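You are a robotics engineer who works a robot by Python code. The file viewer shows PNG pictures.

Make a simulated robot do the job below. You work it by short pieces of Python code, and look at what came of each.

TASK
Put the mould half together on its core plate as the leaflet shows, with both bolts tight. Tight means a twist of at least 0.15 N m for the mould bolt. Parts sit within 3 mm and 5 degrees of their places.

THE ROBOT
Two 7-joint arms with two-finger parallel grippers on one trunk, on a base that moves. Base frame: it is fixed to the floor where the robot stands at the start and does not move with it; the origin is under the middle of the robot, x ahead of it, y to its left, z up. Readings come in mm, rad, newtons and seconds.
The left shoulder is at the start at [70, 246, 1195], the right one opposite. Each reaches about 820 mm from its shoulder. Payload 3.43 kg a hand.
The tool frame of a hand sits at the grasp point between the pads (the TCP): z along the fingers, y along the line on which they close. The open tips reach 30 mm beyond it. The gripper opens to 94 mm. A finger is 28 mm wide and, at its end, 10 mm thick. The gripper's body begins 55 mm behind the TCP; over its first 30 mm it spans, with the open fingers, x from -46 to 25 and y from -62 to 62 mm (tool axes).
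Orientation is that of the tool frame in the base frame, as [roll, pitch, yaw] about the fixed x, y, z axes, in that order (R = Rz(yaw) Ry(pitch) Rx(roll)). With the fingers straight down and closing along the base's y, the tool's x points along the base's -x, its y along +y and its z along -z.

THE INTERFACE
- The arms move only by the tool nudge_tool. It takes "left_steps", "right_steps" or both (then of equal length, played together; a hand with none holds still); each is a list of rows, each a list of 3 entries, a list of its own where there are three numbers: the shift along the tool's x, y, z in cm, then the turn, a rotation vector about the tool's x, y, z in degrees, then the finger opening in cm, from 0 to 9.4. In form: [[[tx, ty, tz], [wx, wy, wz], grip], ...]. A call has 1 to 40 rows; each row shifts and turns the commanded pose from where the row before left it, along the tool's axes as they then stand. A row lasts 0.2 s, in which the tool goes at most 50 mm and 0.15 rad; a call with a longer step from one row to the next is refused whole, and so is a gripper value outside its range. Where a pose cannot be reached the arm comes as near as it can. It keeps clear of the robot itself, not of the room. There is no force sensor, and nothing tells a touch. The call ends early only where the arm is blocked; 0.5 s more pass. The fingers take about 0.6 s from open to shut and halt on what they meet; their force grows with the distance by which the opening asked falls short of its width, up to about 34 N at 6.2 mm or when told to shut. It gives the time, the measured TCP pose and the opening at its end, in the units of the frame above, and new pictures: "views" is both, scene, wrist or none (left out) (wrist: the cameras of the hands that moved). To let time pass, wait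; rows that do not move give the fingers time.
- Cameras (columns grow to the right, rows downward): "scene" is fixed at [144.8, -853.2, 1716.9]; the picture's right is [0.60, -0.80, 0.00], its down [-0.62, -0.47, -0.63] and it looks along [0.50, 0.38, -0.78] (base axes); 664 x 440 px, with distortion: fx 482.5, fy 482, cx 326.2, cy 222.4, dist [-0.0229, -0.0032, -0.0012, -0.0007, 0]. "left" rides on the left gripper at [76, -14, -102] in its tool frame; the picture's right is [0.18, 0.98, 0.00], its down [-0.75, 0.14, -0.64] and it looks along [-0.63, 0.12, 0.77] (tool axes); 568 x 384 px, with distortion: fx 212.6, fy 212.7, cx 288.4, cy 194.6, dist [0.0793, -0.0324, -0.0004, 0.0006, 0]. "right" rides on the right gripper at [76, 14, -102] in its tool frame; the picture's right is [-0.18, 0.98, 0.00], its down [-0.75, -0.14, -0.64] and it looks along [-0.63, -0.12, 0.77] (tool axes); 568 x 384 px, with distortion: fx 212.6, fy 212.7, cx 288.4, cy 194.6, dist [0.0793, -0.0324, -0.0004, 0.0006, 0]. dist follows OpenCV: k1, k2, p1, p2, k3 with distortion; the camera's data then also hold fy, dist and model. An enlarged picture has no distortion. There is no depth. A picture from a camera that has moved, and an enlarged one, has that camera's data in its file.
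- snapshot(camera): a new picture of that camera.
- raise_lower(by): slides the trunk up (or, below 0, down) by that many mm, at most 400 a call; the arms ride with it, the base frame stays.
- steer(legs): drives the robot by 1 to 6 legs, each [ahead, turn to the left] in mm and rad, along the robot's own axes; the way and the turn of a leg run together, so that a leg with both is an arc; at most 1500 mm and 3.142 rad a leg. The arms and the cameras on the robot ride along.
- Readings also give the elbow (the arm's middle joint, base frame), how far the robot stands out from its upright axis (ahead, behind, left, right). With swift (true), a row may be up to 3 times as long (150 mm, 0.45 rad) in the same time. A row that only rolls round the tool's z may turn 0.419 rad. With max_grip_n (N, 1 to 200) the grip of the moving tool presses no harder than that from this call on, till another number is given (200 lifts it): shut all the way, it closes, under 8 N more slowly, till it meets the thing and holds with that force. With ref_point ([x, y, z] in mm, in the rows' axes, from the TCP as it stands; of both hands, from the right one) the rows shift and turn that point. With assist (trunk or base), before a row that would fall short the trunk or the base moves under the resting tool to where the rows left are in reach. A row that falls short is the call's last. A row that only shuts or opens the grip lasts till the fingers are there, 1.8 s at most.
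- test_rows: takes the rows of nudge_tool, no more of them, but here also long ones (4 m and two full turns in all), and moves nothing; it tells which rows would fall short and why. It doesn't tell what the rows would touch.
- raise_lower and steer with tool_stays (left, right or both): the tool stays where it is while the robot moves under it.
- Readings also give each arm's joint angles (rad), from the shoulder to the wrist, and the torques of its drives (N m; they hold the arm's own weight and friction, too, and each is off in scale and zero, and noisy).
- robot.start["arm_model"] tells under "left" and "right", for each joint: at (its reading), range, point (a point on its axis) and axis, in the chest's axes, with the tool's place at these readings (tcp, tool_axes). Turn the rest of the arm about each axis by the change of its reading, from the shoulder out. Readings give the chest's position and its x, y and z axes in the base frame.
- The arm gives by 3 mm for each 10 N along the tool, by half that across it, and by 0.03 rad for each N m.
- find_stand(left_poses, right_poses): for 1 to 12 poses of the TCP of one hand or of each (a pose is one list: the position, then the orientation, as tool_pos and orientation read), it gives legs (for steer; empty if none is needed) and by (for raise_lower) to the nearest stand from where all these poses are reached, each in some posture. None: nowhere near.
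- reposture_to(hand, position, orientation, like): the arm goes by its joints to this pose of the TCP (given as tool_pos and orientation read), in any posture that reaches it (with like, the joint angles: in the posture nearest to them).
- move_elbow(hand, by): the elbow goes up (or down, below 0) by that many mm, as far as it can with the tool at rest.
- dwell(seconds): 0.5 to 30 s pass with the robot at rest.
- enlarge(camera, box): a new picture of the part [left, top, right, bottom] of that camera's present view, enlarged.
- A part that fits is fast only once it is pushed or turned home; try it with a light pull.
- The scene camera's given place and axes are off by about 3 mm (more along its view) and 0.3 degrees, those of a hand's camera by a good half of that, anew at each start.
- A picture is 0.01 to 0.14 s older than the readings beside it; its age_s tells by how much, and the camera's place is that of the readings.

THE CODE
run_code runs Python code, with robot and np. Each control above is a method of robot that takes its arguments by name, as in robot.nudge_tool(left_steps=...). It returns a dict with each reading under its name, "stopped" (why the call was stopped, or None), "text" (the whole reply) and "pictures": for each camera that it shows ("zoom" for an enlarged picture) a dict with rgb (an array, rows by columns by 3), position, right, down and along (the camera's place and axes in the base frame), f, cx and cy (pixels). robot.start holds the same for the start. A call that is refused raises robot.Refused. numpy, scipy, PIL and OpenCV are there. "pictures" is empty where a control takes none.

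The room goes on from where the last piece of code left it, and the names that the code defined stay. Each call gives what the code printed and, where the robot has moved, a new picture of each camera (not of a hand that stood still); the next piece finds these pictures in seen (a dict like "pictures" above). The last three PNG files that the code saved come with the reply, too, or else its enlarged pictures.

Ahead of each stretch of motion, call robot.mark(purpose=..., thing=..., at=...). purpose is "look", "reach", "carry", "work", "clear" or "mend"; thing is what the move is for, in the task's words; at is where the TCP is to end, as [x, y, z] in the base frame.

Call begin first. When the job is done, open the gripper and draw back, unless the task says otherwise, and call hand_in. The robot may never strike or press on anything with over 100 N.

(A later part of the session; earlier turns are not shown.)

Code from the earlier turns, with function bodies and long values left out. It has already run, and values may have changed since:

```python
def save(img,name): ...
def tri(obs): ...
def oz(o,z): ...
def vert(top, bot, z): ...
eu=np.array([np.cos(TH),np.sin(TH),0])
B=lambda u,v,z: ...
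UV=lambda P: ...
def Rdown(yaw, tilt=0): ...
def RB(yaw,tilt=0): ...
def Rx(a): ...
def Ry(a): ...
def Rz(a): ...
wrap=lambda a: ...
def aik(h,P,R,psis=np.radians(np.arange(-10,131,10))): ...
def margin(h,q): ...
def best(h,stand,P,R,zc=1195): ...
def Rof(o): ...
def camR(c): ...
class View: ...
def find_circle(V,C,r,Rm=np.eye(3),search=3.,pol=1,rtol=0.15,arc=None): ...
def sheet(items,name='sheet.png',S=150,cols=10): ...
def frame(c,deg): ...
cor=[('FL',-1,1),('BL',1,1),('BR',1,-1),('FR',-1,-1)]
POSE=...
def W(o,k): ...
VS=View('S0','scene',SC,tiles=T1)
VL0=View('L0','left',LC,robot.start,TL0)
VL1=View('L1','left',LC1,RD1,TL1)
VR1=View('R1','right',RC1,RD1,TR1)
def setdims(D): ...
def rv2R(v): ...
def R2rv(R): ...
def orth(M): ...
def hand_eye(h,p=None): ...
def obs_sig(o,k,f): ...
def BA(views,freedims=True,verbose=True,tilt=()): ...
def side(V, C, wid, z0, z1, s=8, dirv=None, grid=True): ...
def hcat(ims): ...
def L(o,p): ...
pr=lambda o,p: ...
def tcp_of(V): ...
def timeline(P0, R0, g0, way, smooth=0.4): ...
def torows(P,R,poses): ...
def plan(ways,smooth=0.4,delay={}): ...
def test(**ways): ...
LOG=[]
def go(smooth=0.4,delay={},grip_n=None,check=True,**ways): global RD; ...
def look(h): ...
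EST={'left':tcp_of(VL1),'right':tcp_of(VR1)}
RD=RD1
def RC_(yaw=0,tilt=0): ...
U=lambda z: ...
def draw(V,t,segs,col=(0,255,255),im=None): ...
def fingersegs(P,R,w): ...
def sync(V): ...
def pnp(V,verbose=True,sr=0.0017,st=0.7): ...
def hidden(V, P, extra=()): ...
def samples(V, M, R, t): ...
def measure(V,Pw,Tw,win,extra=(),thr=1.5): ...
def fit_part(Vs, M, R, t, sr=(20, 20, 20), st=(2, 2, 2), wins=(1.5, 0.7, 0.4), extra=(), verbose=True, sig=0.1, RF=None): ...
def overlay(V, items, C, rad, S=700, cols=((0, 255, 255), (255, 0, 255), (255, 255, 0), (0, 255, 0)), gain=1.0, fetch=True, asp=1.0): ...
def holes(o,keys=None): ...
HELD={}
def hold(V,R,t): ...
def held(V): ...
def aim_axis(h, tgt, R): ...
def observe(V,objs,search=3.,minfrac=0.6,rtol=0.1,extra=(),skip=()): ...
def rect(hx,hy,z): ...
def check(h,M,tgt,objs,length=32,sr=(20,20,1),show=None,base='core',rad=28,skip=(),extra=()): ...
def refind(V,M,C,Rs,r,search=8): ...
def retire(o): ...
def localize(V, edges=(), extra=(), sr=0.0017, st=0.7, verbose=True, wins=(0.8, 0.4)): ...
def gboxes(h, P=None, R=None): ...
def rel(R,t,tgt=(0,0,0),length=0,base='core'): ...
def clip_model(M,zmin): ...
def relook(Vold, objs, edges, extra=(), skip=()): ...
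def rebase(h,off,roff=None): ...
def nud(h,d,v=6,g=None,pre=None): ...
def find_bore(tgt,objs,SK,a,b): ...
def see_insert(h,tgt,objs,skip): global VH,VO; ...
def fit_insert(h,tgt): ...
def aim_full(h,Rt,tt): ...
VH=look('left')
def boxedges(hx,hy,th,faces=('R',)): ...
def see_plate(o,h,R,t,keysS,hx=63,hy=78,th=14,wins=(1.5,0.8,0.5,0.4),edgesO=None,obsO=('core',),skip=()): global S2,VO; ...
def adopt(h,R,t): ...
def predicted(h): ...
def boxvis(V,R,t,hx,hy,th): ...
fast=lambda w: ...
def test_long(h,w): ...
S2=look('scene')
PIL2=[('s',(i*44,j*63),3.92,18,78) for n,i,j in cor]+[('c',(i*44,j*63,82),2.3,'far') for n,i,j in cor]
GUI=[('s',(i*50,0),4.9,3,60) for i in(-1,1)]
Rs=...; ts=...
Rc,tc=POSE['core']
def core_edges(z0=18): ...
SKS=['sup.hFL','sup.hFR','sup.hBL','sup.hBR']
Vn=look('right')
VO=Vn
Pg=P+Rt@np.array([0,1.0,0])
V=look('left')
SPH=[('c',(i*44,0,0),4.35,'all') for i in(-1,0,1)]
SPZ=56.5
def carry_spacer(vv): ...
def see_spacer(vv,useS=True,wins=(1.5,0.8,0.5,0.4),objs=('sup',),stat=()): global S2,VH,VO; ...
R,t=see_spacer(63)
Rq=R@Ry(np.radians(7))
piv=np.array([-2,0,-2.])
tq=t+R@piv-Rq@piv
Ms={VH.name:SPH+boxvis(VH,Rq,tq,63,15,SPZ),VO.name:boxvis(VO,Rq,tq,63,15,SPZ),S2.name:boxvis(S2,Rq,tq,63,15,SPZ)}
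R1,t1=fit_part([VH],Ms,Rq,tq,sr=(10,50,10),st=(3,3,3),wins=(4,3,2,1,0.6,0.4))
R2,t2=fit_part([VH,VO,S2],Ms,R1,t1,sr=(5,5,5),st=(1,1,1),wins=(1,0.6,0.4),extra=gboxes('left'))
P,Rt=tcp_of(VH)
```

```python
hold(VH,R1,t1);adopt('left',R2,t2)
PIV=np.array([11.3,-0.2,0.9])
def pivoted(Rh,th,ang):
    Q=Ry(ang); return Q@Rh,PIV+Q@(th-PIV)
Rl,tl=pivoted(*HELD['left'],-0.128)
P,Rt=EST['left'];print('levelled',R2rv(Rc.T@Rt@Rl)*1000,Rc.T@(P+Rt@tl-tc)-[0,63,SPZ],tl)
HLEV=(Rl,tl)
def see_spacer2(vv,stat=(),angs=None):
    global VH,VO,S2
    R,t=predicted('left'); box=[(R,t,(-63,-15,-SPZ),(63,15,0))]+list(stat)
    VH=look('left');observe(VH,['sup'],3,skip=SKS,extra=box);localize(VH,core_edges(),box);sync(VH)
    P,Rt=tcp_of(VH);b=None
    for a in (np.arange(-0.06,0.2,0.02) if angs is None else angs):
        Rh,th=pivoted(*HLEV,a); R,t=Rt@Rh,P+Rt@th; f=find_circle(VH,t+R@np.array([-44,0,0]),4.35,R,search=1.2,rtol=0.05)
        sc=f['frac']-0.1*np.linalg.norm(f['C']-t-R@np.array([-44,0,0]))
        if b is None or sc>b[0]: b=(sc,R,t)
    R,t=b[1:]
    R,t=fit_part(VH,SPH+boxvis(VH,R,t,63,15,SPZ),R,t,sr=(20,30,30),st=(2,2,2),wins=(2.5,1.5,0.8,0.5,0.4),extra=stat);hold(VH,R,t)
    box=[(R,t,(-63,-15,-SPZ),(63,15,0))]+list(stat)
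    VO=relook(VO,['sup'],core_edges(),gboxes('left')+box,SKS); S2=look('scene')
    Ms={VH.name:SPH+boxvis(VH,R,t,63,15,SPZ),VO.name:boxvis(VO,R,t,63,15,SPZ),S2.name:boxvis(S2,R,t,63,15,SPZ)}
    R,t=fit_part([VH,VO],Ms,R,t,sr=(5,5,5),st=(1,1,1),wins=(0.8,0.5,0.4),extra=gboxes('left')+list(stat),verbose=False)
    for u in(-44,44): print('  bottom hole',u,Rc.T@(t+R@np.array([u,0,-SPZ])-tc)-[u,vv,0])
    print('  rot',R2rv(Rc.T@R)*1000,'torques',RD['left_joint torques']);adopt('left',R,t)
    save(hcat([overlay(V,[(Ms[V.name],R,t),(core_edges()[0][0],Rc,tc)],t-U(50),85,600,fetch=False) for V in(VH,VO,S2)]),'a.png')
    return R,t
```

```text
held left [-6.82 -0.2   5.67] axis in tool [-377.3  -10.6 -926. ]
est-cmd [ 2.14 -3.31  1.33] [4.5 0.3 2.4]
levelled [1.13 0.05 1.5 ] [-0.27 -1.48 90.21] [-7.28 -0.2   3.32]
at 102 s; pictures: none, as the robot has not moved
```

```python
robot.mark(purpose='carry',thing='spacer',at=list(map(float,EST['left'][0]-U(76))))
nud('left',[0.1,1.2,-7.5],7,0,pre=[0.1,1.2,-2.5])
R,t=see_spacer2(63)
```

```text
left 7 rows; read-aim [0.12 1.06 0.14] [-2. -1.  0.] w 34.1 q [ 2.68 -0.14  0.93  1.95 -0.47 -0.99  2.02] trunk 65.0
L76 loc x [ 1.  -0.1  0.8 -0.6 -0.1 -0.3] sd [1.07 0.83 0.83 0.18 0.23 0.27] holes 5 max 0.03 ('sup', 'eBL') edges ['83/92', '108/112']
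L76 est-aim [-1.14  0.61 -0.3 ] est-cmd [ 0.99 -2.66  1.03] [1.9 0.6 1.9]
fit x [-1.97 -3.58  0.22  0.05  0.01 -0.08] sd [0.78 0.55 0.47 0.03 0.02 0.04]
   L76 0:34/34(0.01) 1:34/34(-0.01) 2:0/34(0.00) 3:29/40(-0.00) 4:0/15(0.00) 5:30/40(0.01) 6:15/15(0.03) 7:15/15(-0.00) 8:28/28(-0.01) 9:28/28(0.01)
held left [-7.26 -0.18  3.78] axis in tool [-271.9   -8.6 -962.3]
R77 loc x [ 0.1  0.1  0.1  0.1  0.  -0. ] sd [0.41 0.31 0.43 0.11 0.13 0.15] holes 7 max 0.11 ('sup', 'bR') edges ['191/235', '88/120']
  bottom hole -44 [-2.33 -0.31 82.75]
  bottom hole 44 [-2.35 -0.22 81.28]
  rot [-3.53 16.71  1.04] torques [13.77, 5.23, 1.43, -9.85, -0.16, -0.17, -0.22]
est-cmd [ 0.95 -2.66  1.08] [2.  1.4 1.9]
at 103 s; pictures: scene, left, a.png
```

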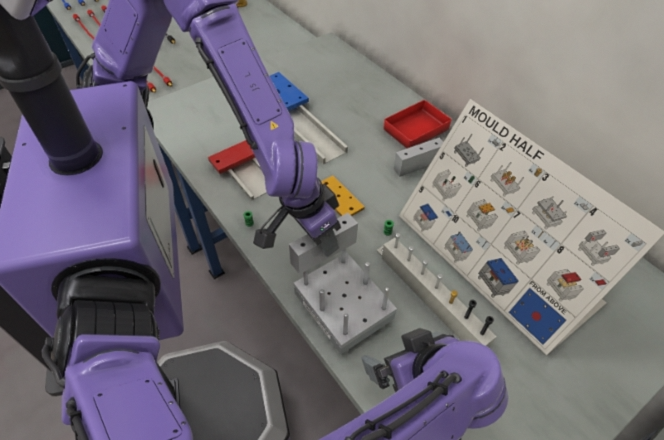

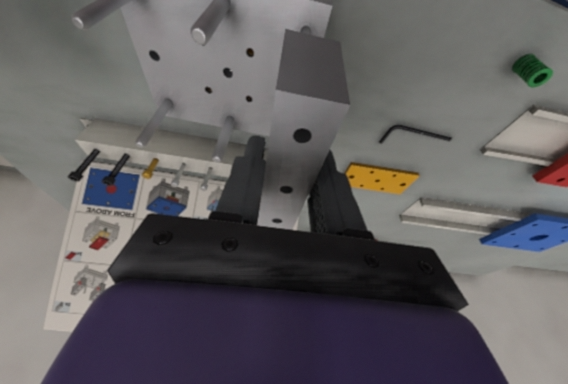

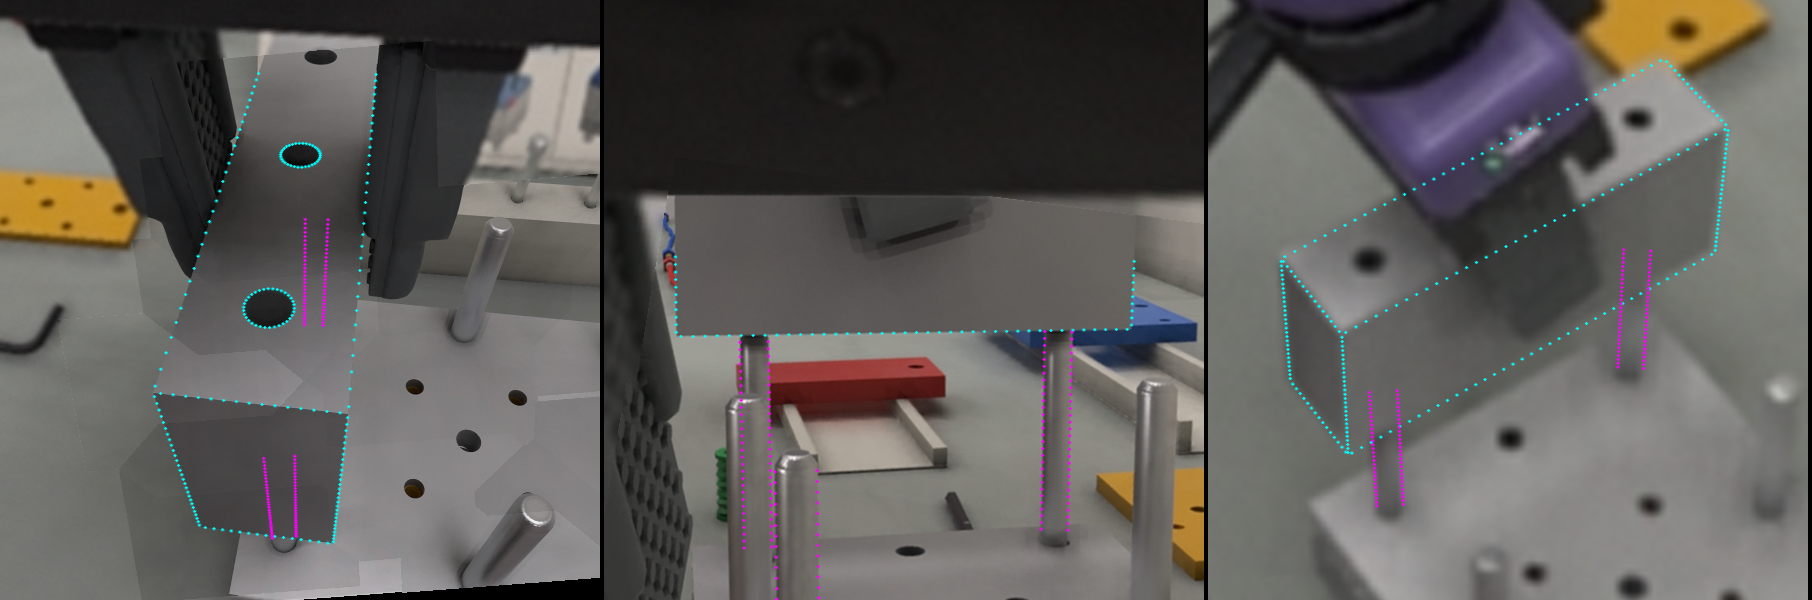

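```python
nud('left',[1.3,0.1,-3],4,0,pre=[1.5,0.1,0])
R,t=see_spacer2(63)
```

```text
left 7 rows; read-aim [ 2.94  0.56 -1.71] [-2.  0. -0.] w 34.1 q [ 2.67 -0.14  0.92  1.95 -0.48 -0.97  2.02] trunk 65.0
L79 loc x [ 0.9  0.2  1.2 -0.5 -0.2 -0.4] sd [1.09 0.83 0.82 0.18 0.23 0.26] holes 5 max 0.05 ('sup', 'eBL') edges ['69/88', '100/110']
L79 est-aim [ 1.43  0.01 -1.78] est-cmd [ 2.37 -2.64 -0.69] [2.4 2.6 1.1]
fit x [-1.92  5.52  0.09  0.06  0.01 -0.24] sd [0.77 0.55 0.44 0.03 0.02 0.04]
   L79 0:34/34(0.01) 1:34/34(-0.01) 2:0/34(0.00) 3:27/40(-0.01) 4:0/15(0.00) 5:31/40(0.00) 6:15/15(0.03) 7:15/15(-0.00) 8:28/28(-0.01) 9:28/28(0.01)
held left [-7.23 -0.19  3.94] axis in tool [-280.6   -8.7 -959.8]
R80 loc x [ 0.1 -0.2  0.1  0.4 -0.3 -0.2] sd [0.41 0.32 0.43 0.12 0.13 0.15] holes 7 max 0.11 ('sup', 'bR') edges ['193/223', '87/119']
  bottom hole -44 [-0.33  0.26 78.37]
  bottom hole 44 [-0.37  0.26 75.95]
  rot [-3.7  27.51  0.06] torques [15.0, 6.5, 2.6, -10.31, 0.05, -0.23, -0.12]
est-cmd [ 2.31 -2.64 -0.61] [2.4 3.1 1.1]
at 105 s; pictures: scene, left, a.png
```

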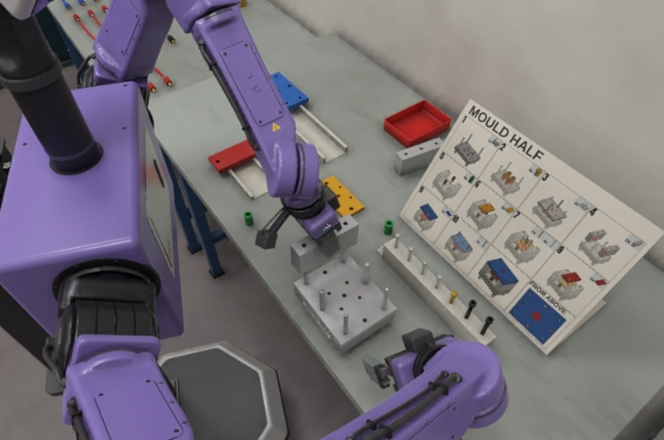

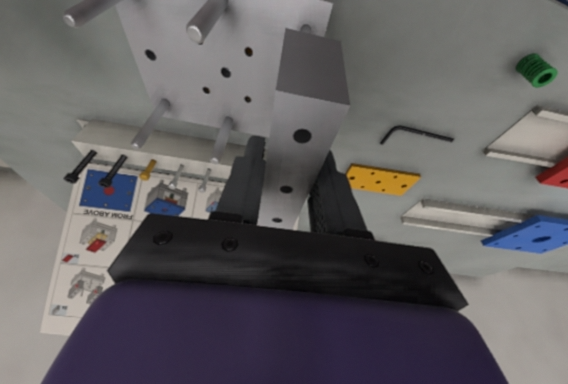

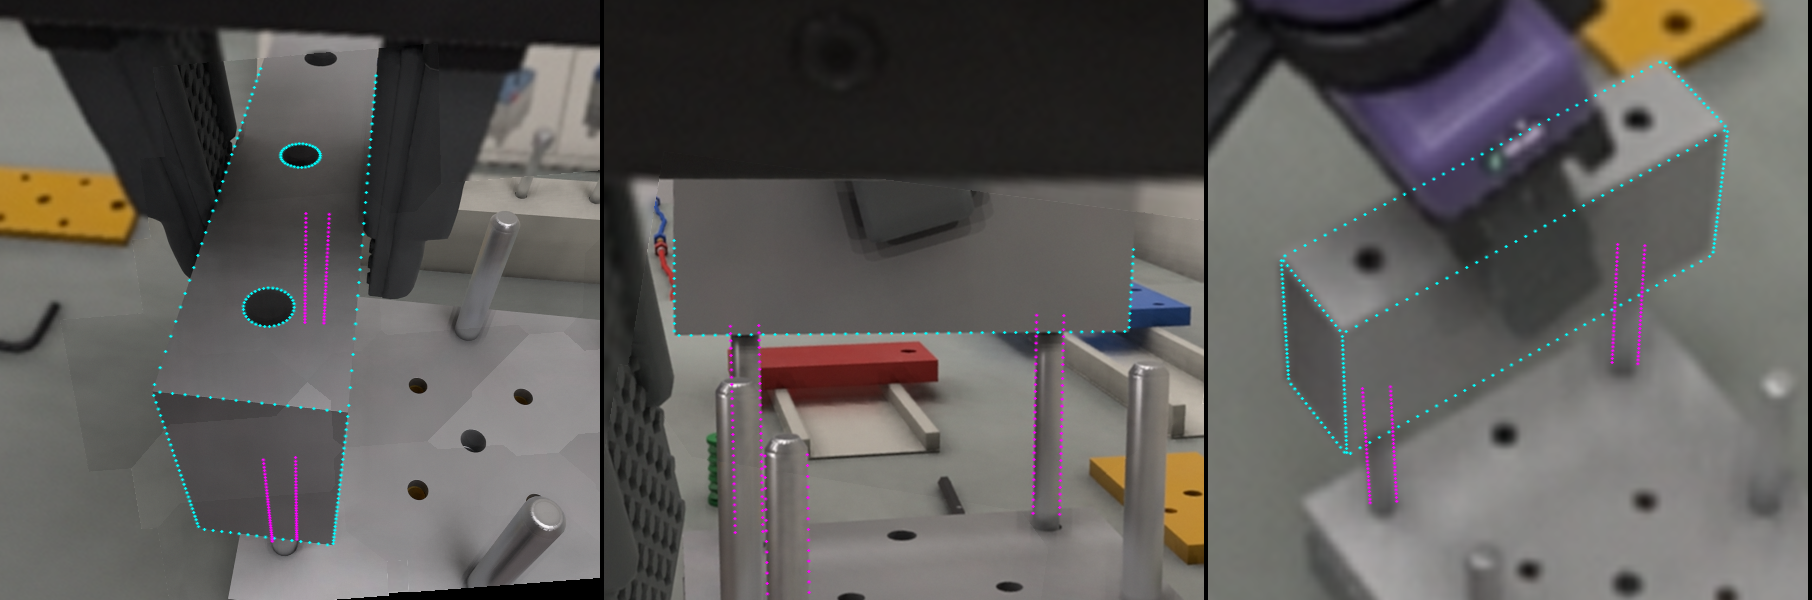

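```python
P0,R0=EST['left']
go(left=[(P0+Rc@np.array([-1.0,-0.4,-6]),R0,0,15),(P0+Rc@np.array([-1.0,-0.4,-58]),R0,0,45),(P0+Rc@np.array([-1.0,-0.4,-63.8]),R0,0,15)],smooth=0.4)
R,t=see_spacer2(63)
```

```text
left 12 rows; read-aim [0.34 0.71 0.18] [ 2. -1. -1.] w 34.1 q [ 2.56 -0.24  0.86  1.96 -0.66 -0.83  2.12] trunk 65.0
L82 loc x [-0.2  0.4 -0.4 -0.3 -0.2 -0. ] sd [1.13 0.76 0.77 0.13 0.14 0.22] holes 5 max 0.02 ('sup', 'eFL') edges ['89/101', '86/90']
L82 est-aim [-0.32  0.42  0.73] est-cmd [ 1.8  -2.07  0.12] [ 3.3  3.  -0.1]
fit x [-2.86 -1.95  0.25  0.06  0.02 -0.14] sd [1.05 0.57 0.48 0.03 0.02 0.05]
   L82 0:29/34(0.01) 1:34/34(-0.01) 2:0/34(0.00) 3:29/40(-0.01) 4:0/15(0.00) 5:31/40(0.01) 6:15/15(0.00) 7:14/15(-0.00) 8:24/28(0.00) 9:23/28(0.01)
held left [-7.31 -0.18  3.48] axis in tool [-254.1   -7.8 -967.1]
R83 loc x [ 0.1 -0.1  0.1  0.2 -0.1 -0.2] sd [0.42 0.38 0.44 0.13 0.14 0.15] holes 6 max 0.07 ('sup', 'bR') edges ['120/132', '95/116']
  bottom hole -44 [-0.28  0.23 14.54]
  bottom hole 44 [-0.28  0.18 14.53]
  rot [-2.79  0.1  -0.53] torques [13.94, 5.72, 2.53, -8.41, 0.19, -0.27, -0.12]
est-cmd [ 1.79 -2.07  0.11] [4.1 2.5 0.1]
at 108 s; pictures: scene, left, a.png
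```

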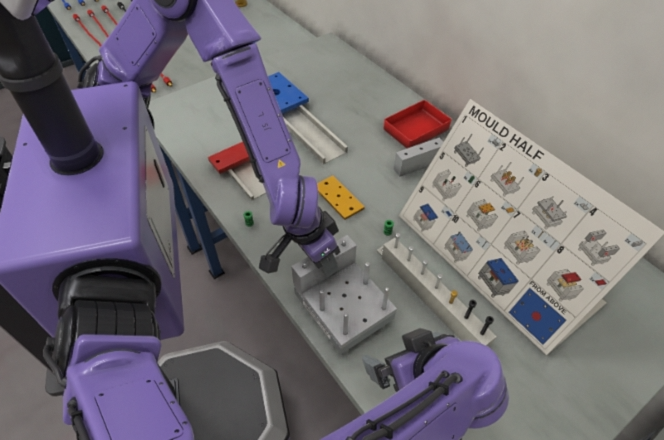

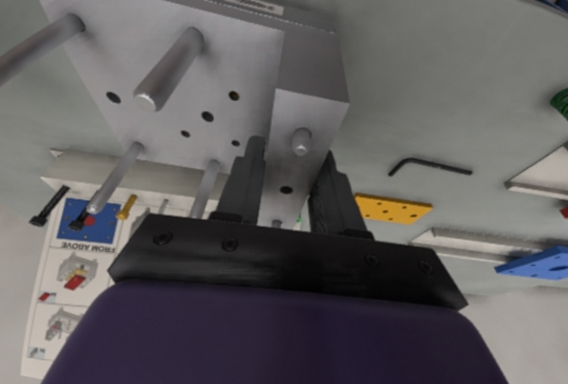

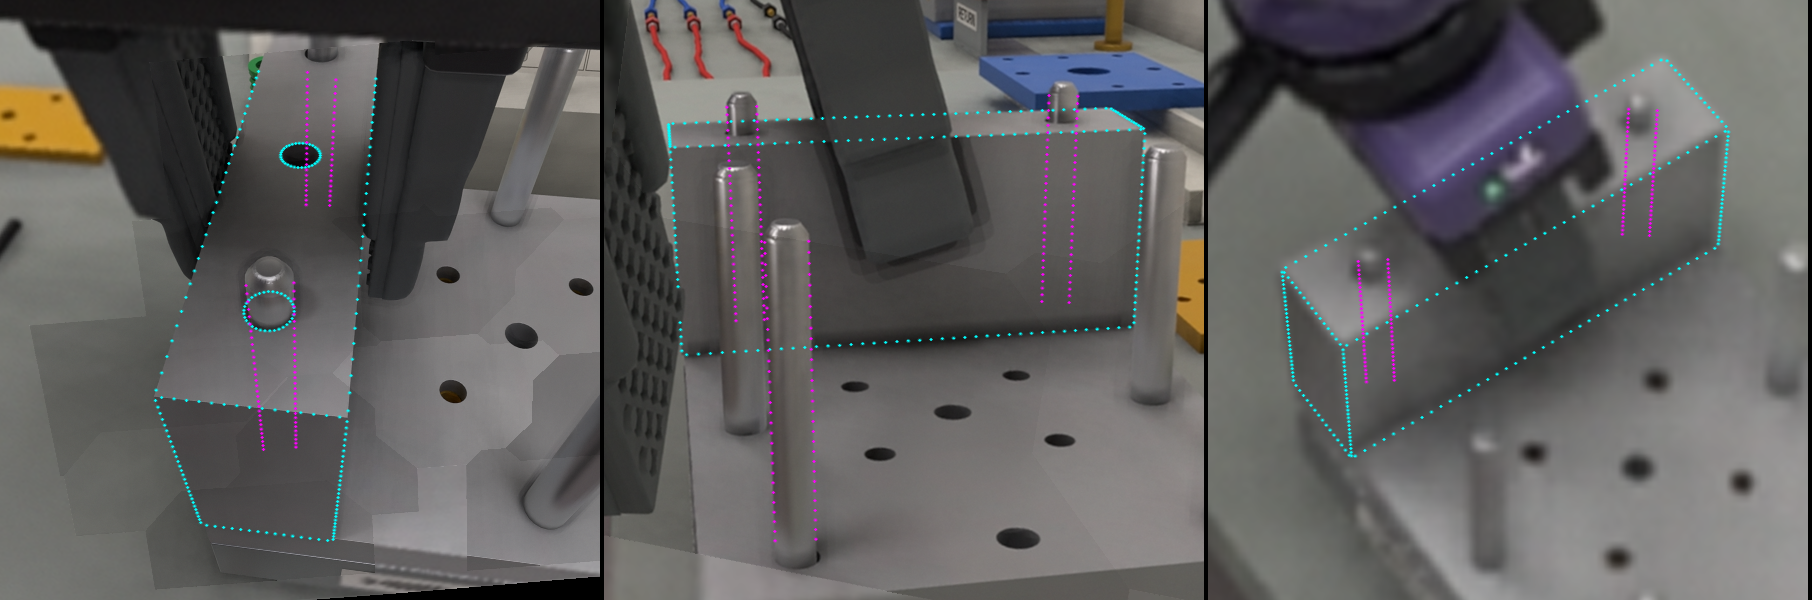

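```python
SPZ=57
POSE['spA']=(Rc@Rz(-0.0005),L('core',(-0.28,63.2,71)))
rebase('left',(2.2,-1.8,0),(2,1,0))
P0,R0=EST['left']
robot.mark(purpose='clear',thing='spacer',at=list(map(float,P0+U(70))))
go(left=[(P0,R0,46,20,0.3)],smooth=0.2)
Rg=POSE['spB'][0]@Rdown(0,15); Pg=L('spB',(0,0,-11))
robot.mark(purpose='reach',thing='spacer',at=list(map(float,Pg)))
wl=[(P0+U(15),R0,46,70),(P0+U(70),R0,50,180),(B(900,-200,1060),Rg,54,240),(Pg+U(85)-10*eu,Rg,54,220),(Pg+U(15),None,54,120),(Pg,None,54,60)]
go(left=wl)
V=look('left');it=observe(V,['spB','yel'],3);localize(V);sync(V)
P,Rt=EST['left'];print('part in tool',Rt.T@(POSE['spB'][1]-P),'rot',R2rv(Rt.T@Rg)*1000)
print(RD['left_joint torques'])
save(overlay(V,[],POSE['spB'][1],50,500,fetch=False),'b.png')
```

```text
left 3 rows; read-aim [-1.34  1.22 -0.43] [ 1.  1. -1.] w 46.3 q [ 2.56 -0.24  0.86  1.96 -0.66 -0.83  2.12] trunk 65.0
left 19 rows; read-aim [-0.91  1.86  0.02] [-1. -1. -2.] w 54.1 q [ 1.74  0.31  0.69  0.86 -0.72 -1.03  0.85] trunk 65.0
L85 loc x [ 0.1  0.1  0.   0.5 -0.1 -0. ] sd [1.59 1.48 1.6  0.25 0.17 0.31] holes 2 max 0.02 ('spB', 'F') edges []
L85 est-aim [-0.16  1.46 -0.35] est-cmd [ 1.96 -0.18 -0.74] [ 0.6 -0.1 -1.6]
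part in tool [ -3.75  -1.23 -10.74] rot [-1.13  1.62 -1.32]
[26.49, -0.75, 3.61, -8.75, 0.03, -0.03, -0.26]
at 114 s; pictures: scene, left, b.png
```

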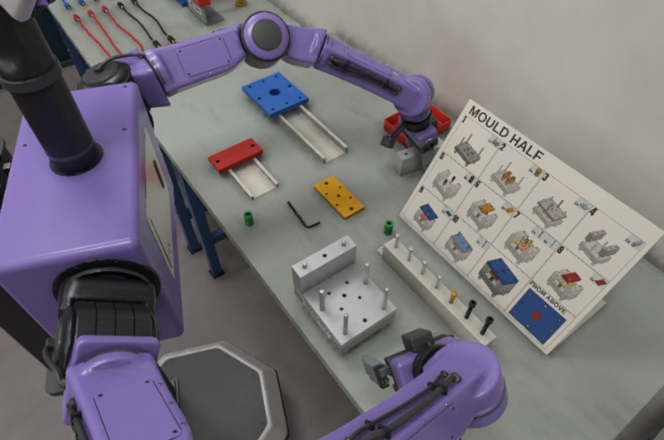

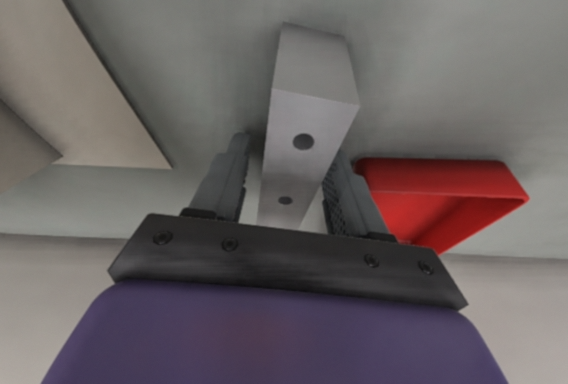

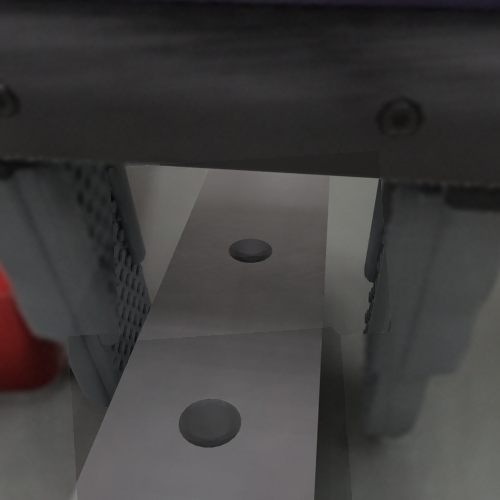

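```python
Pg=P+Rt@np.array([0,-0.9,0])
go(left=[(Pg,Rt,38,20),(Pg,None,0,20,0.6)],smooth=0.2)
V=look('left');observe(V,['spB'],3);localize(V);sync(V)
R,t=POSE['spB'];R,t=fit_part(V,SPH+boxvis(V,R,t,63,15,57),R,t,sr=(10,10,10),st=(2,2,2),wins=(1.5,0.8,0.5,0.4));hold(V,R,t);retire('spB')
HLEV=HELD['left']
rebase('left',(2.2,-2.3,-0.4),(2,1,0))
P0,R0=EST['left']
P,R=aim_full('left',Rc,L('core',(0,-63,88+SPZ)))
robot.mark(purpose='carry',thing='spacer',at=list(map(float,P-U(74))))
go(left=[(P0+U(30),R0,0,90),(B(1050,-175,1005),R0,0,170),(B(880,-215,P[2]+25),R,0,200),(P+U(25),R,0,200),(P,R,0,40)],smooth=0.6)
BOXA=[(*POSE['spA'],(-63,-15,-57),(63,15,0))]
R,t=see_spacer2(-63,BOXA,angs=[-0.02,0,0.02,0.04,0.06])
```

```text
left 5 rows; read-aim [-0.43 -0.5  -0.43] [ 2. -1.  2.] w 34.0 q [ 1.74  0.3   0.69  0.84 -0.72 -1.04  0.85] trunk 65.0
L86 loc x [0.1 0.1 0.3 0.8 0.3 0.1] sd [1.59 1.48 1.59 0.25 0.17 0.31] holes 2 max 0.03 ('spB', 'F') edges []
L86 est-aim [ 0.15 -0.26 -0.09] est-cmd [ 2.1  -0.44 -0.82] [ 2.7 -0.1  0.4]
fit x [-2.4  -1.35  0.67 -0.09 -0.01  0.11] sd [0.9  0.56 0.57 0.03 0.02 0.04]
   L86 0:34/34(0.01) 1:34/34(0.00) 2:0/34(0.00) 3:26/40(0.01) 4:0/15(0.00) 5:24/40(0.01) 6:15/15(0.03) 7:15/15(0.05) 8:27/28(0.02) 9:28/28(-0.01)
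held left [ -3.46  -0.15 -11.02] axis in tool [-258.1    3.6 -966.1]
left 24 rows; read-aim [ 0.1  -1.15  1.44] [-5. -1. -4.] w 34.0 q [ 2.16 -0.31  1.15  1.35 -0.67 -1.49  2.26] trunk 65.0
L87 loc x [ 1.7  0.5 -0.  -0.7  0.2 -0.9] sd [1.22 0.99 1.09 0.24 0.27 0.33] holes 2 max 0.03 ('sup', 'eBL') edges ['18/22', '68/72']
L87 est-aim [-0.97 -0.48 -0.19] est-cmd [ 1.38 -3.07 -0.42] [-2.   1.5 -2.5]
fit x [ 2.88 -1.83 -1.15  0.07 -0.01 -0.08] sd [1.03 0.56 0.58 0.03 0.02 0.04]
   L87 0:34/34(0.02) 1:34/34(-0.01) 2:0/34(0.00) 3:26/40(0.01) 4:0/15(0.00) 5:26/40(0.01) 6:15/15(0.02) 7:14/15(0.03) 8:11/28(0.04) 9:28/28(-0.01)
held left [ -3.5   -0.16 -10.93] axis in tool [-256.4    0.7 -966.6]
R88 loc x [-0.1  0.3  0.2 -0.3  0.   0.1] sd [0.42 0.39 0.46 0.13 0.15 0.15] holes 6 max 0.09 ('sup', 'bR') edges ['106/118', '73/100']
  bottom hole -44 [-0.61 -0.64 87.67]
  bottom hole 44 [-0.61 -0.91 87.88]
  rot [-0.93 -2.41 -3.08] torques [19.64, 5.69, 5.85, -9.71, -0.23, -0.35, -0.17]
est-cmd [ 1.34 -3.05 -0.38] [-1.8  1.7 -1.9]
at 121 s; pictures: scene, left, a.png
```

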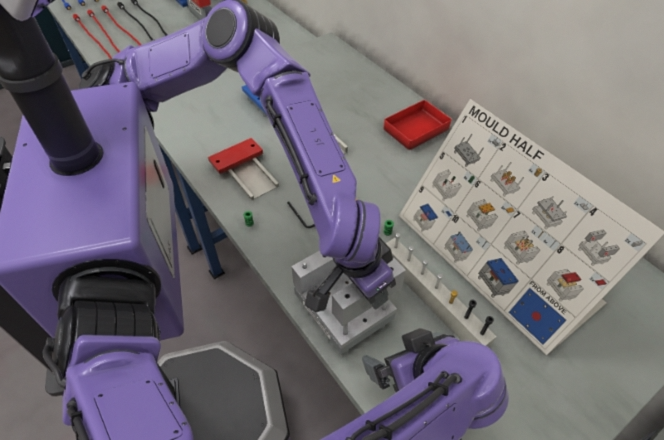

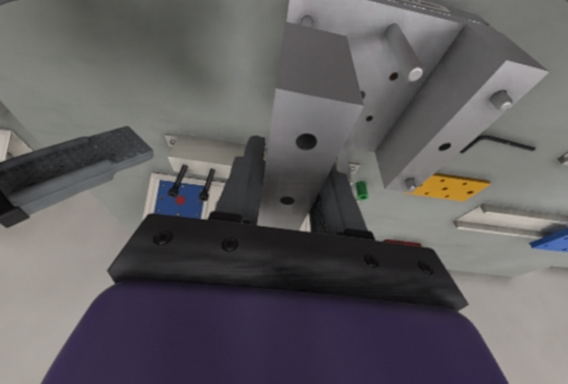

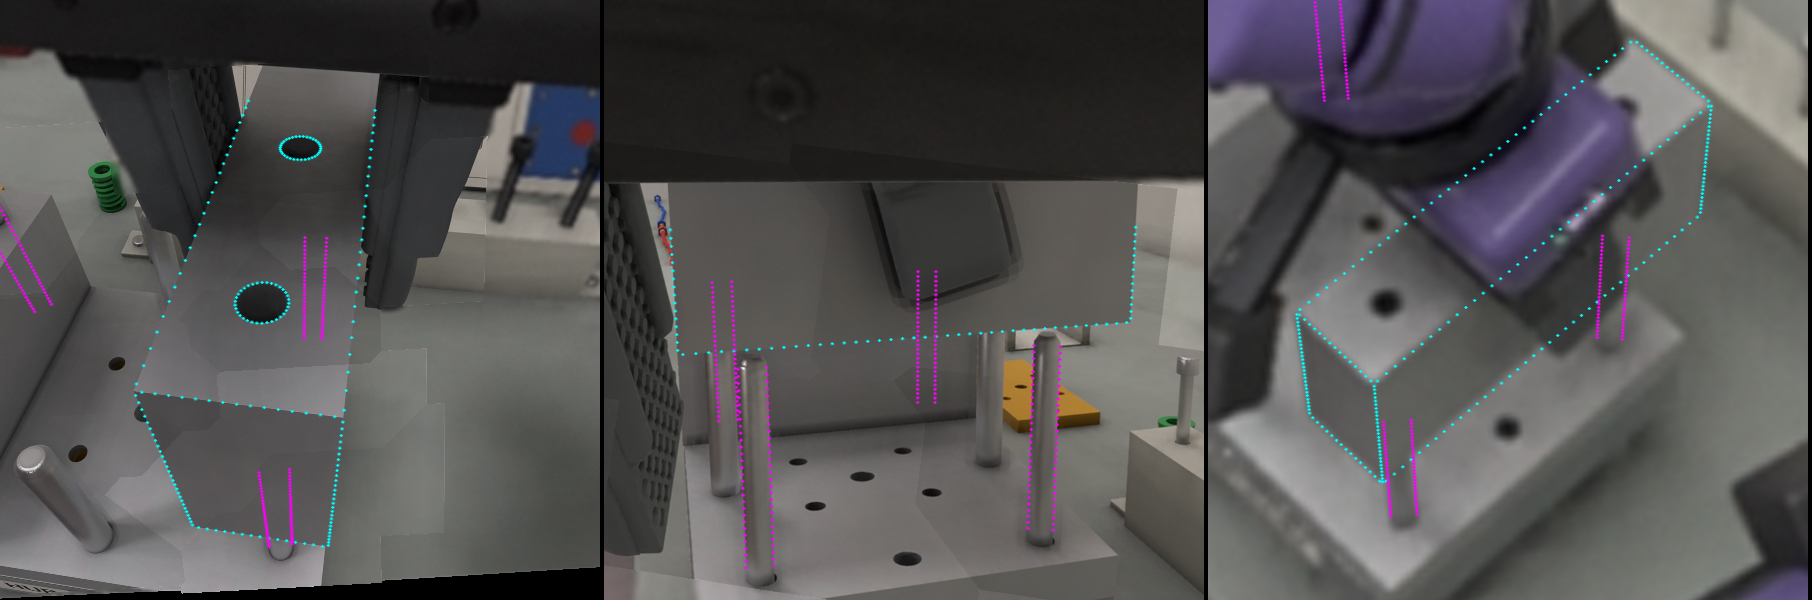

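```python
P,R=aim_full('left',Rc,L('core',(-0.3,-63.2,77+SPZ)))
go(left=[(P+U(7),R,0,12),(P,R,0,8)],smooth=0.2)
R,t=see_spacer2(-63,BOXA,angs=[-0.02,0,0.02])
z=(Rc.T@(t-tc))[2]-SPZ
assert z<78.5 and np.abs(R2rv(Rc.T@R)).max()<0.015
P,R=aim_full('left',Rc,L('core',(0,-63,13.4+SPZ)))
go(left=[(P+U(6),R,0,45),(P,R,0,15)],smooth=0.4)
R,t=see_spacer2(-63,BOXA,angs=[-0.02,0,0.02])
```

```text
left 7 rows; read-aim [0.84 0.34 1.26] [ 3. -1. -2.] w 34.0 q [ 2.15 -0.31  1.13  1.35 -0.68 -1.47  2.26] trunk 65.0
L90 loc x [-0.1  0.4 -0.8  0.3 -0.1 -0.4] sd [1.26 1.02 1.11 0.23 0.28 0.36] holes 2 max 0.04 ('sup', 'eBL') edges ['15/16', '72/73']
L90 est-aim [0.43 0.52 0.61] est-cmd [ 1.75 -2.55  0.23] [ 1.3  2.1 -2.2]
fit x [ 2.81 -1.37 -1.04  0.05 -0.02 -0.07] sd [0.86 0.57 0.6  0.03 0.02 0.04]
   L90 0:34/34(0.02) 1:34/34(-0.01) 2:0/34(0.00) 3:26/40(0.01) 4:0/15(0.00) 5:26/40(0.01) 6:15/15(0.02) 7:15/15(0.04) 8:26/28(0.04) 9:27/28(-0.02)
held left [ -3.49  -0.17 -10.94] axis in tool [-256.8    0.7 -966.5]
R91 loc x [ 0.1 -0.1  0.2 -0.1 -0.3 -0.1] sd [0.42 0.39 0.47 0.13 0.16 0.15] holes 6 max 0.10 ('sup', 'bR') edges ['95/106', '50/74']
  bottom hole -44 [-0.21  0.38 77.98]
  bottom hole 44 [-0.21  0.33 78.03]
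  rot [ 0.51 -0.62 -0.57] torques [18.98, 6.14, 5.05, -9.51, -0.29, -0.64, -0.1]
est-cmd [ 1.57 -2.59  0.61] [-1.6  0.4 -2.6]
left 11 rows; read-aim [0.46 0.75 1.07] [ 3. -1.  0.] w 34.0 q [ 2.   -0.34  1.09  1.35 -0.84 -1.4   2.31] trunk 65.0
L93 loc x [ 0.3 -0.1 -0.1 -0.3  0.1 -0.1] sd [1.31 0.9  1.28 0.16 0.16 0.28] holes 4 max 0.05 ('sup', 'eFR') edges ['10/10', '60/60']
L93 est-aim [-0.33  0.26  0.42] est-cmd [ 1.21 -2.43  1.03] [ 1.4  0.5 -0.8]
fit x [ 1.63 -0.21 -1.17 -0.03 -0.03 -0.03] sd [0.95 0.77 0.56 0.03 0.02 0.04]
   L93 0:27/34(0.02) 1:34/34(-0.01) 2:0/34(0.00) 3:26/40(0.01) 4:0/15(0.00) 5:26/40(0.00) 6:15/15(0.02) 7:3/15(0.20) 8:28/28(0.00) 9:27/28(-0.00)
held left [ -3.42  -0.18 -11.  ] axis in tool [-257.9    1.9 -966.2]
R94 loc x [-0.   0.1  0.  -0.   0.1 -0. ] sd [0.5  0.43 0.5  0.18 0.22 0.3 ] holes 0 max 0.00  edges ['20/22', '35/39']
  bottom hole -44 [-0.56  0.15 13.67]
  bottom hole 44 [-0.56  0.39 13.34]
  rot [2.07 3.75 2.65] torques [20.09, 4.46, 6.05, -7.56, -0.07, -0.45, -0.22]
est-cmd [ 1.33 -2.4   0.69] [2.3 1.9 0.2]
at 126 s; pictures: scene, left, a.png
```

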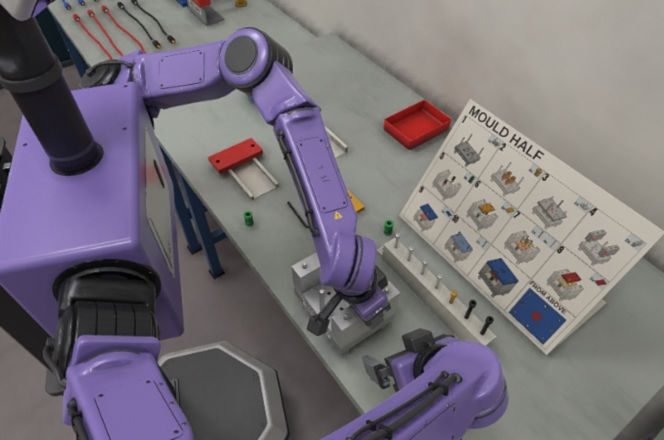

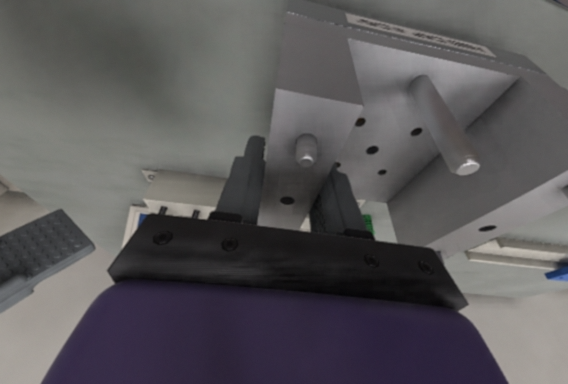

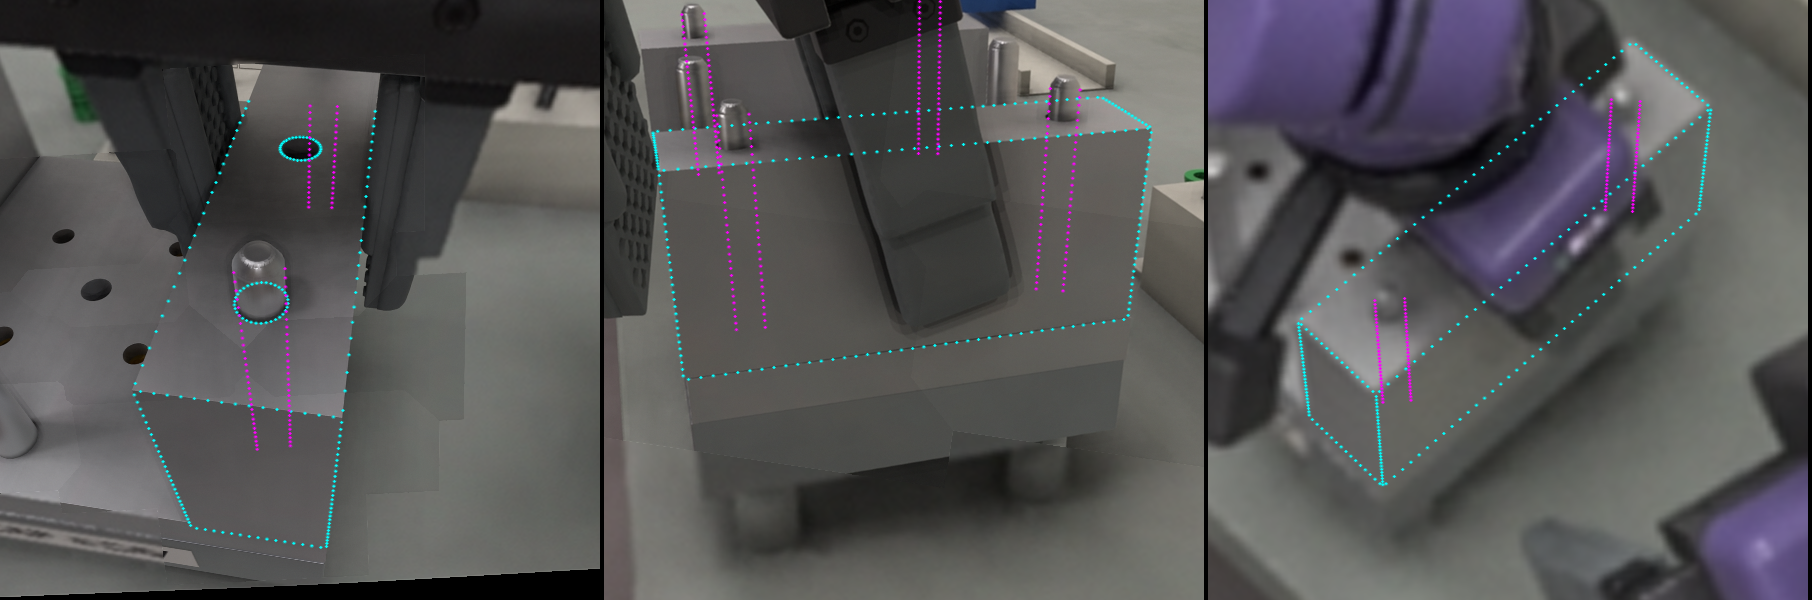

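```python
POSE['spB']=(Rc,L('core',(-0.4,-62.8,71)))
rebase('left',(2.3,-1.8,0),(2,1,0))
P0,R0=EST['left']
for yaw,tilt in((-60,0),(-45,-10),(-45,-15),(-90,0)):
    Rg=RC_(yaw,tilt); Pg=POSE['spr1'][1]-U(10)-20*Rg[:,2]
    print(yaw,tilt);test_long('left',[(P0+U(80),R0),(Pg+U(140),Rg),(Pg,Rg),(Pg+U(150),Rg),(L('core',(-50,0,130)),Rg),(L('core',(-50,0,55)),Rg)])
Rg=RC_(20);Pg=POSE['spr1'][1]+U(10)
test_long('right',[(EST['right'][0]+U(60),None),(Pg+U(160),Rg),(Pg,Rg)])
SPR=[('c',(0,0,0),5.6,'all'),('c',(0,0,0),9.85,'all')]
for V,o in((VS,'spr1'),(VS,'spr2'),(VL0,'spr1'),(VL1,'spr2')):
    f=find_circle(V,POSE[o][1],9.85,search=1,pol=0,rtol=0.04); print(V.name,o,f['r'],f['frac'],f['C']-POSE[o][1])
```

```text
-60 0
left hand would fall short: row 2, 3, 4, 5 (row 2: joint 4 at its end (1 is at the shoulder); short by 72.0 mm and 0.209 rad; another posture of the arm reaches the last pose; with assist the robot looks for a place from which the rows are in reach)
-45 -10
left hand would fall short: row 2, 3, 4 (row 2: joint 4 at its end (1 is at the shoulder); short by 22.0 mm and 0.052 rad; another posture of the arm reaches the last pose; with assist the robot looks for a place from which the rows are in reach)
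-45 -15
every row is in reach
-90 0
left hand would fall short: row 2, 3, 4, 5 (row 2: joint 4 at its end (1 is at the shoulder); short by 72.0 mm and 0.314 rad; another posture of the arm reaches the last pose; with assist the robot looks for a place from which the rows are in reach)
right hand would fall short: row 2, 3 (row 2: the arm would meet the other arm; short by 429.0 mm and 1.03 rad; no clear posture reaches the last pose from here; with assist the robot looks for a place from which the rows are in reach)
S0 spr1 9.958942294096552 0.9375 [-0.02 -0.07  0.  ]
S0 spr2 9.952191211136949 0.9375 [-0.06 -0.11  0.  ]
L0 spr1 9.957114251797483 0.9270833333333334 [-0.02  0.07  0.  ]
L1 spr2 9.94678619527707 0.9583333333333334 [0.02 0.02 0.  ]
at 126 s; pictures: scene
```

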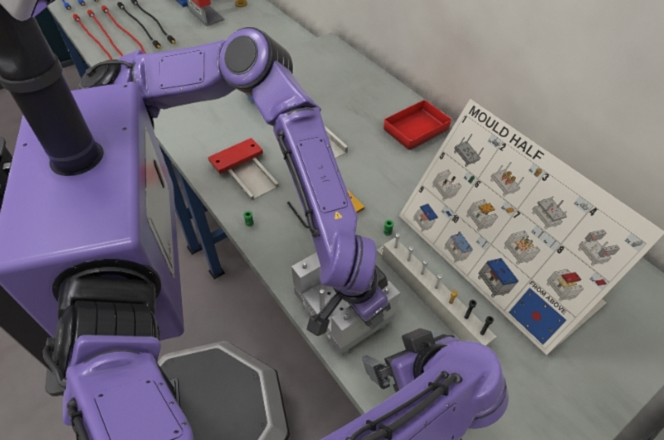

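```python
cS=VS.c();cL1=VL1.c();cR1=VR1.c()
sb2=lambda u,v:(cS,(235+u/5.5,190+v/5.5))
l1=lambda u,v:(cL1,(120+u/3.5,v/3.5))
r1=lambda u,v:(cR1,(340+u/5,v/5))
for n,o in{'pin1':[sb2(896,249),l1(654,434)],'pin2':[sb2(970,320),l1(574,448),],'pin3':[sb2(1047,394),l1(497,463),r1(882,968)],'pin4':[sb2(1127,471),l1(420,477),r1(746,1014)],'gold':[sb2(1206,566),r1(605,1042)],
 'c1':[sb2(817,301),l1(678,366)],'hole1':[sb2(884,315),l1(651,405)]}.items():
    P_,e=tri(o);print(n,UV(P_),e)
for p in[(817,301),(880,264),(1438,805),(1371,860)]: print(UV(oz(sb2(*p),907)))
for p in[(884,315),(956,386),(1030,459),(1107,536),(1188,617),(1273,702),(1361,788)]: print('hole',UV(oz(sb2(*p),907)))
print(vert(sb2(1308,621),sb2(1273,702),907),vert(sb2(1402,711),sb2(1361,788),907))
```

```text
pin1 [ 858.46 -373.71  949.38] [0.12, 0.12]
pin2 [ 857.81 -413.8   950.09] [0.22, 0.22]
pin3 [ 858.55 -453.67  948.97] [0.55, 0.24, 0.49]
pin4 [ 858.02 -493.88  949.87] [0.78, 0.2, 0.64]
gold [ 857.81 -533.97  942.13] [0.49, 0.49]
c1 [ 840.45 -356.51  913.35] [0.78, 0.78]
hole1 [ 860.08 -372.7   906.35] [0.28, 0.28]
[ 843.19 -353.02  907.  ]
[ 874.18 -353.71  907.  ]
[ 875.12 -633.45  907.  ]
[ 842.5  -633.72  907.  ]
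hole [ 859.41 -372.96  907.  ]
hole [ 859.46 -413.3   907.  ]
hole [ 859.51 -453.13  907.  ]
hole [ 859.26 -493.22  907.  ]
hole [ 859.01 -533.65  907.  ]
hole [ 858.77 -574.28  907.  ]
hole [ 859.08 -614.05  907.  ]
[ 649.05 -802.78  961.02] [ 637.6  -841.27  960.33]
at 126 s; pictures: none, as the robot has not moved
```

```python
SPR=[('c',(0,0,0),5.6,'all'),('c',(0,0,0),10,'all')]
robot.mark(purpose='clear',thing='spacer',at=list(map(float,P0+U(80))))
go(left=[(P0,R0,46,20,0.3)],smooth=0.2)
Rg=RC_(-45); Pg=POSE['spr2'][1]+U(10)
robot.mark(purpose='reach',thing='spring',at=list(map(float,Pg)))
go(left=[(P0+U(15),R0,46,70),(P0+U(85),R0,46,180),(Pg+U(125)-20*eu,Rg,36,240),(Pg+U(40),Rg,36,200),(Pg+U(12),None,36,120),(Pg,None,36,60)])
def pick_round(h,M,o,ztop,wopen,objs,n=None,sr=(5,5,1),dz=1.0,off=(0.6,-0.15),st=(2,2,0.5)):
    V=look(h);observe(V,objs,3);localize(V);sync(V)
    R,t=fit_part(V,M,np.eye(3),POSE[o][1],sr=(1,1,1),st=st,wins=(2.5,1.5,0.8,0.4))
    P,Rt=EST[h];p=Rt.T@(t-P);print('part in tool',p)
    return V,R,t,p
V,R,t,p=pick_round('left',SPR,'spr2',10,24,['spr2','yel'])
save(overlay(V,[(SPR,R,t)],t-U(10),30,500),'b.png')
```

```text
left 3 rows; read-aim [-0.09  0.06  0.78] [-3. -1. -3.] w 46.3 q [ 2.   -0.34  1.08  1.35 -0.85 -1.4   2.31] trunk 65.0
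left 16 rows; read-aim [-1.36 -0.12  0.03] [-4. -0.  4.] w 36.2 q [ 1.62  0.34  1.21  1.34 -1.02 -1.47  0.97] trunk 65.0
L96 loc x [0.3 0.6 0.3 0.2 0.6 0.4] sd [1.59 1.58 1.2  0.23 0.28 0.22] holes 2 max 0.02 ('yel', 'eBL') edges []
L96 est-aim [-1.14 -0.67  0.01] est-cmd [ 1.09 -2.33 -0.04] [-2.   0.4  4.3]
fit x [ 0.11 -0.04 -0.    0.12 -0.17 -0.44] sd [0.99 0.99 1.   0.08 0.1  0.18]
   L96 0:42/44(0.04) 1:80/80(-0.01)
part in tool [-0.08  1.36 10.45]
at 131 s; pictures: scene, left, b.png
```

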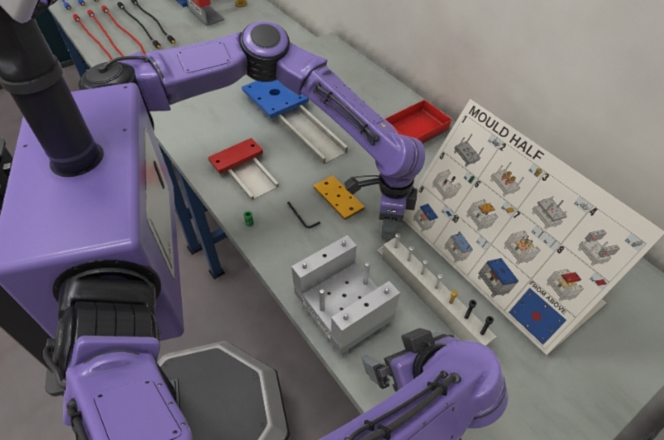

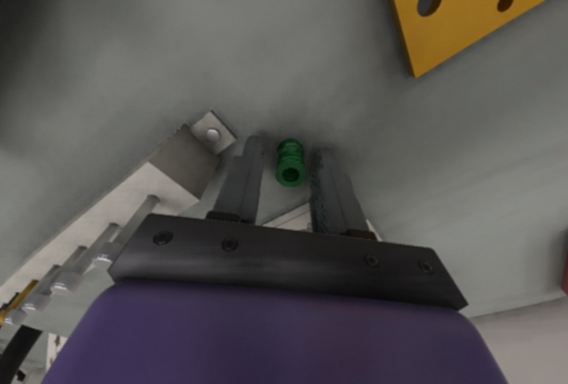

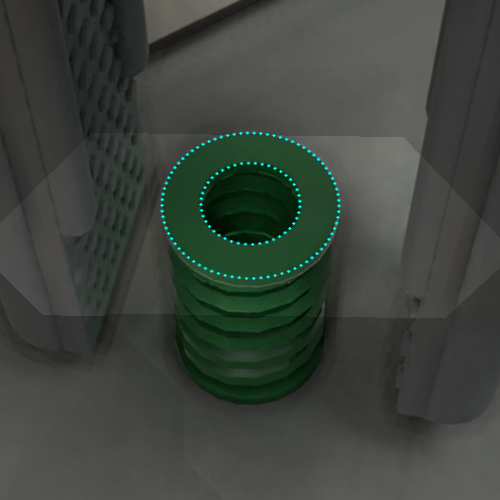

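```python
S2=look('scene')
for o in('spA','spB'):
    Ro,to=fit_part(S2,SPH[1:2]+rect(63,15,0),*POSE[o],sr=(.01,.01,5),st=(1,1,.01),wins=(1,0.5),verbose=False); POSE[o]=(Ro,to); print(o,Rc.T@(to-tc),R2rv(Rc.T@Ro)*1000)
Ro,to=fit_part(S2,holes('sup',['eFL','eBL','c']),*POSE['sup'],sr=(.01,.01,5),st=(1,1,.01),wins=(1,0.5),verbose=False);print('sup',Rc.T@(to-tc),R2rv(Rc.T@Ro)*1000)
Rq,tq=fit_part(S2,[('s',(i*44,j*63),3.92,72,79) for n,i,j in cor]+PIL2[4:],Rc,tc,sr=(.01,.01,5),st=(1,1,.01),wins=(1,0.5))
def close_on(h,t,p,wopen,n,off=(0.5,-0.15)):
    P,Rt=EST[h]; d=np.array([p[0]-off[0],(p[1]-off[1])*0.8,0]); Pg=P+Rt@d
    go(**{h:[(Pg,Rt,wopen,20),(Pg,None,0,20,0.6)]},smooth=0.2,grip_n=n)
close_on('left',t,p,25,20)
V=look('left');observe(V,['spr2','yel'],3);localize(V);sync(V)
R,t=fit_part(V,SPR,np.eye(3),t,sr=(1,1,1),st=(2,2,0.5),wins=(2,1,0.6,0.4));hold(V,R,t);retire('spr2')
```

```text
spA [-0.45 63.06 71.  ] [ 0.  -0.  -0.2]
spB [ -0.49 -62.88  71.  ] [ 0.   -0.    1.51]
sup [ 0.4   0.05 14.  ] [ 0.  -0.  -0.9]
fit x [-0.    0.   -0.15  0.16  0.13 -0.  ] sd [0.01 0.01 0.51 0.04 0.05 0.01]
   S97 0:7/8(-0.06) 1:6/8(0.03) 2:5/8(0.06) 3:6/8(-0.05) 4:8/12(0.01) 5:10/12(-0.05) 6:8/12(0.02) 7:6/12(0.10)
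left 5 rows; read-aim [-0.07 -1.48 -1.38] [1. 1. 0.] w 17.9 q [ 1.62  0.34  1.21  1.33 -1.01 -1.47  0.96] trunk 65.0
L98 loc x [0. 0. 0. 0. 0. 0.] sd [1.7 1.7 1.7 0.7 0.7 0.7] holes 0 max 0.00  edges []
L98 est-aim [-0.28 -1.44 -0.46] est-cmd [ 0.81 -3.76 -0.51] [-0.7  1.3  4.4]
fit x [-0.03  0.01  0.   -0.6  -1.55  0.11] sd [0.99 0.99 1.   0.11 0.12 0.23]
   L98 0:32/44(0.06) 1:45/80(-0.01)
held left [ 0.53 -0.18  9.87] axis in tool [   -2.3    -1.4 -1000. ]
at 133 s; pictures: scene, left, 1092_zoom.png, 1093_zoom.png, 1096_zoom.png
```

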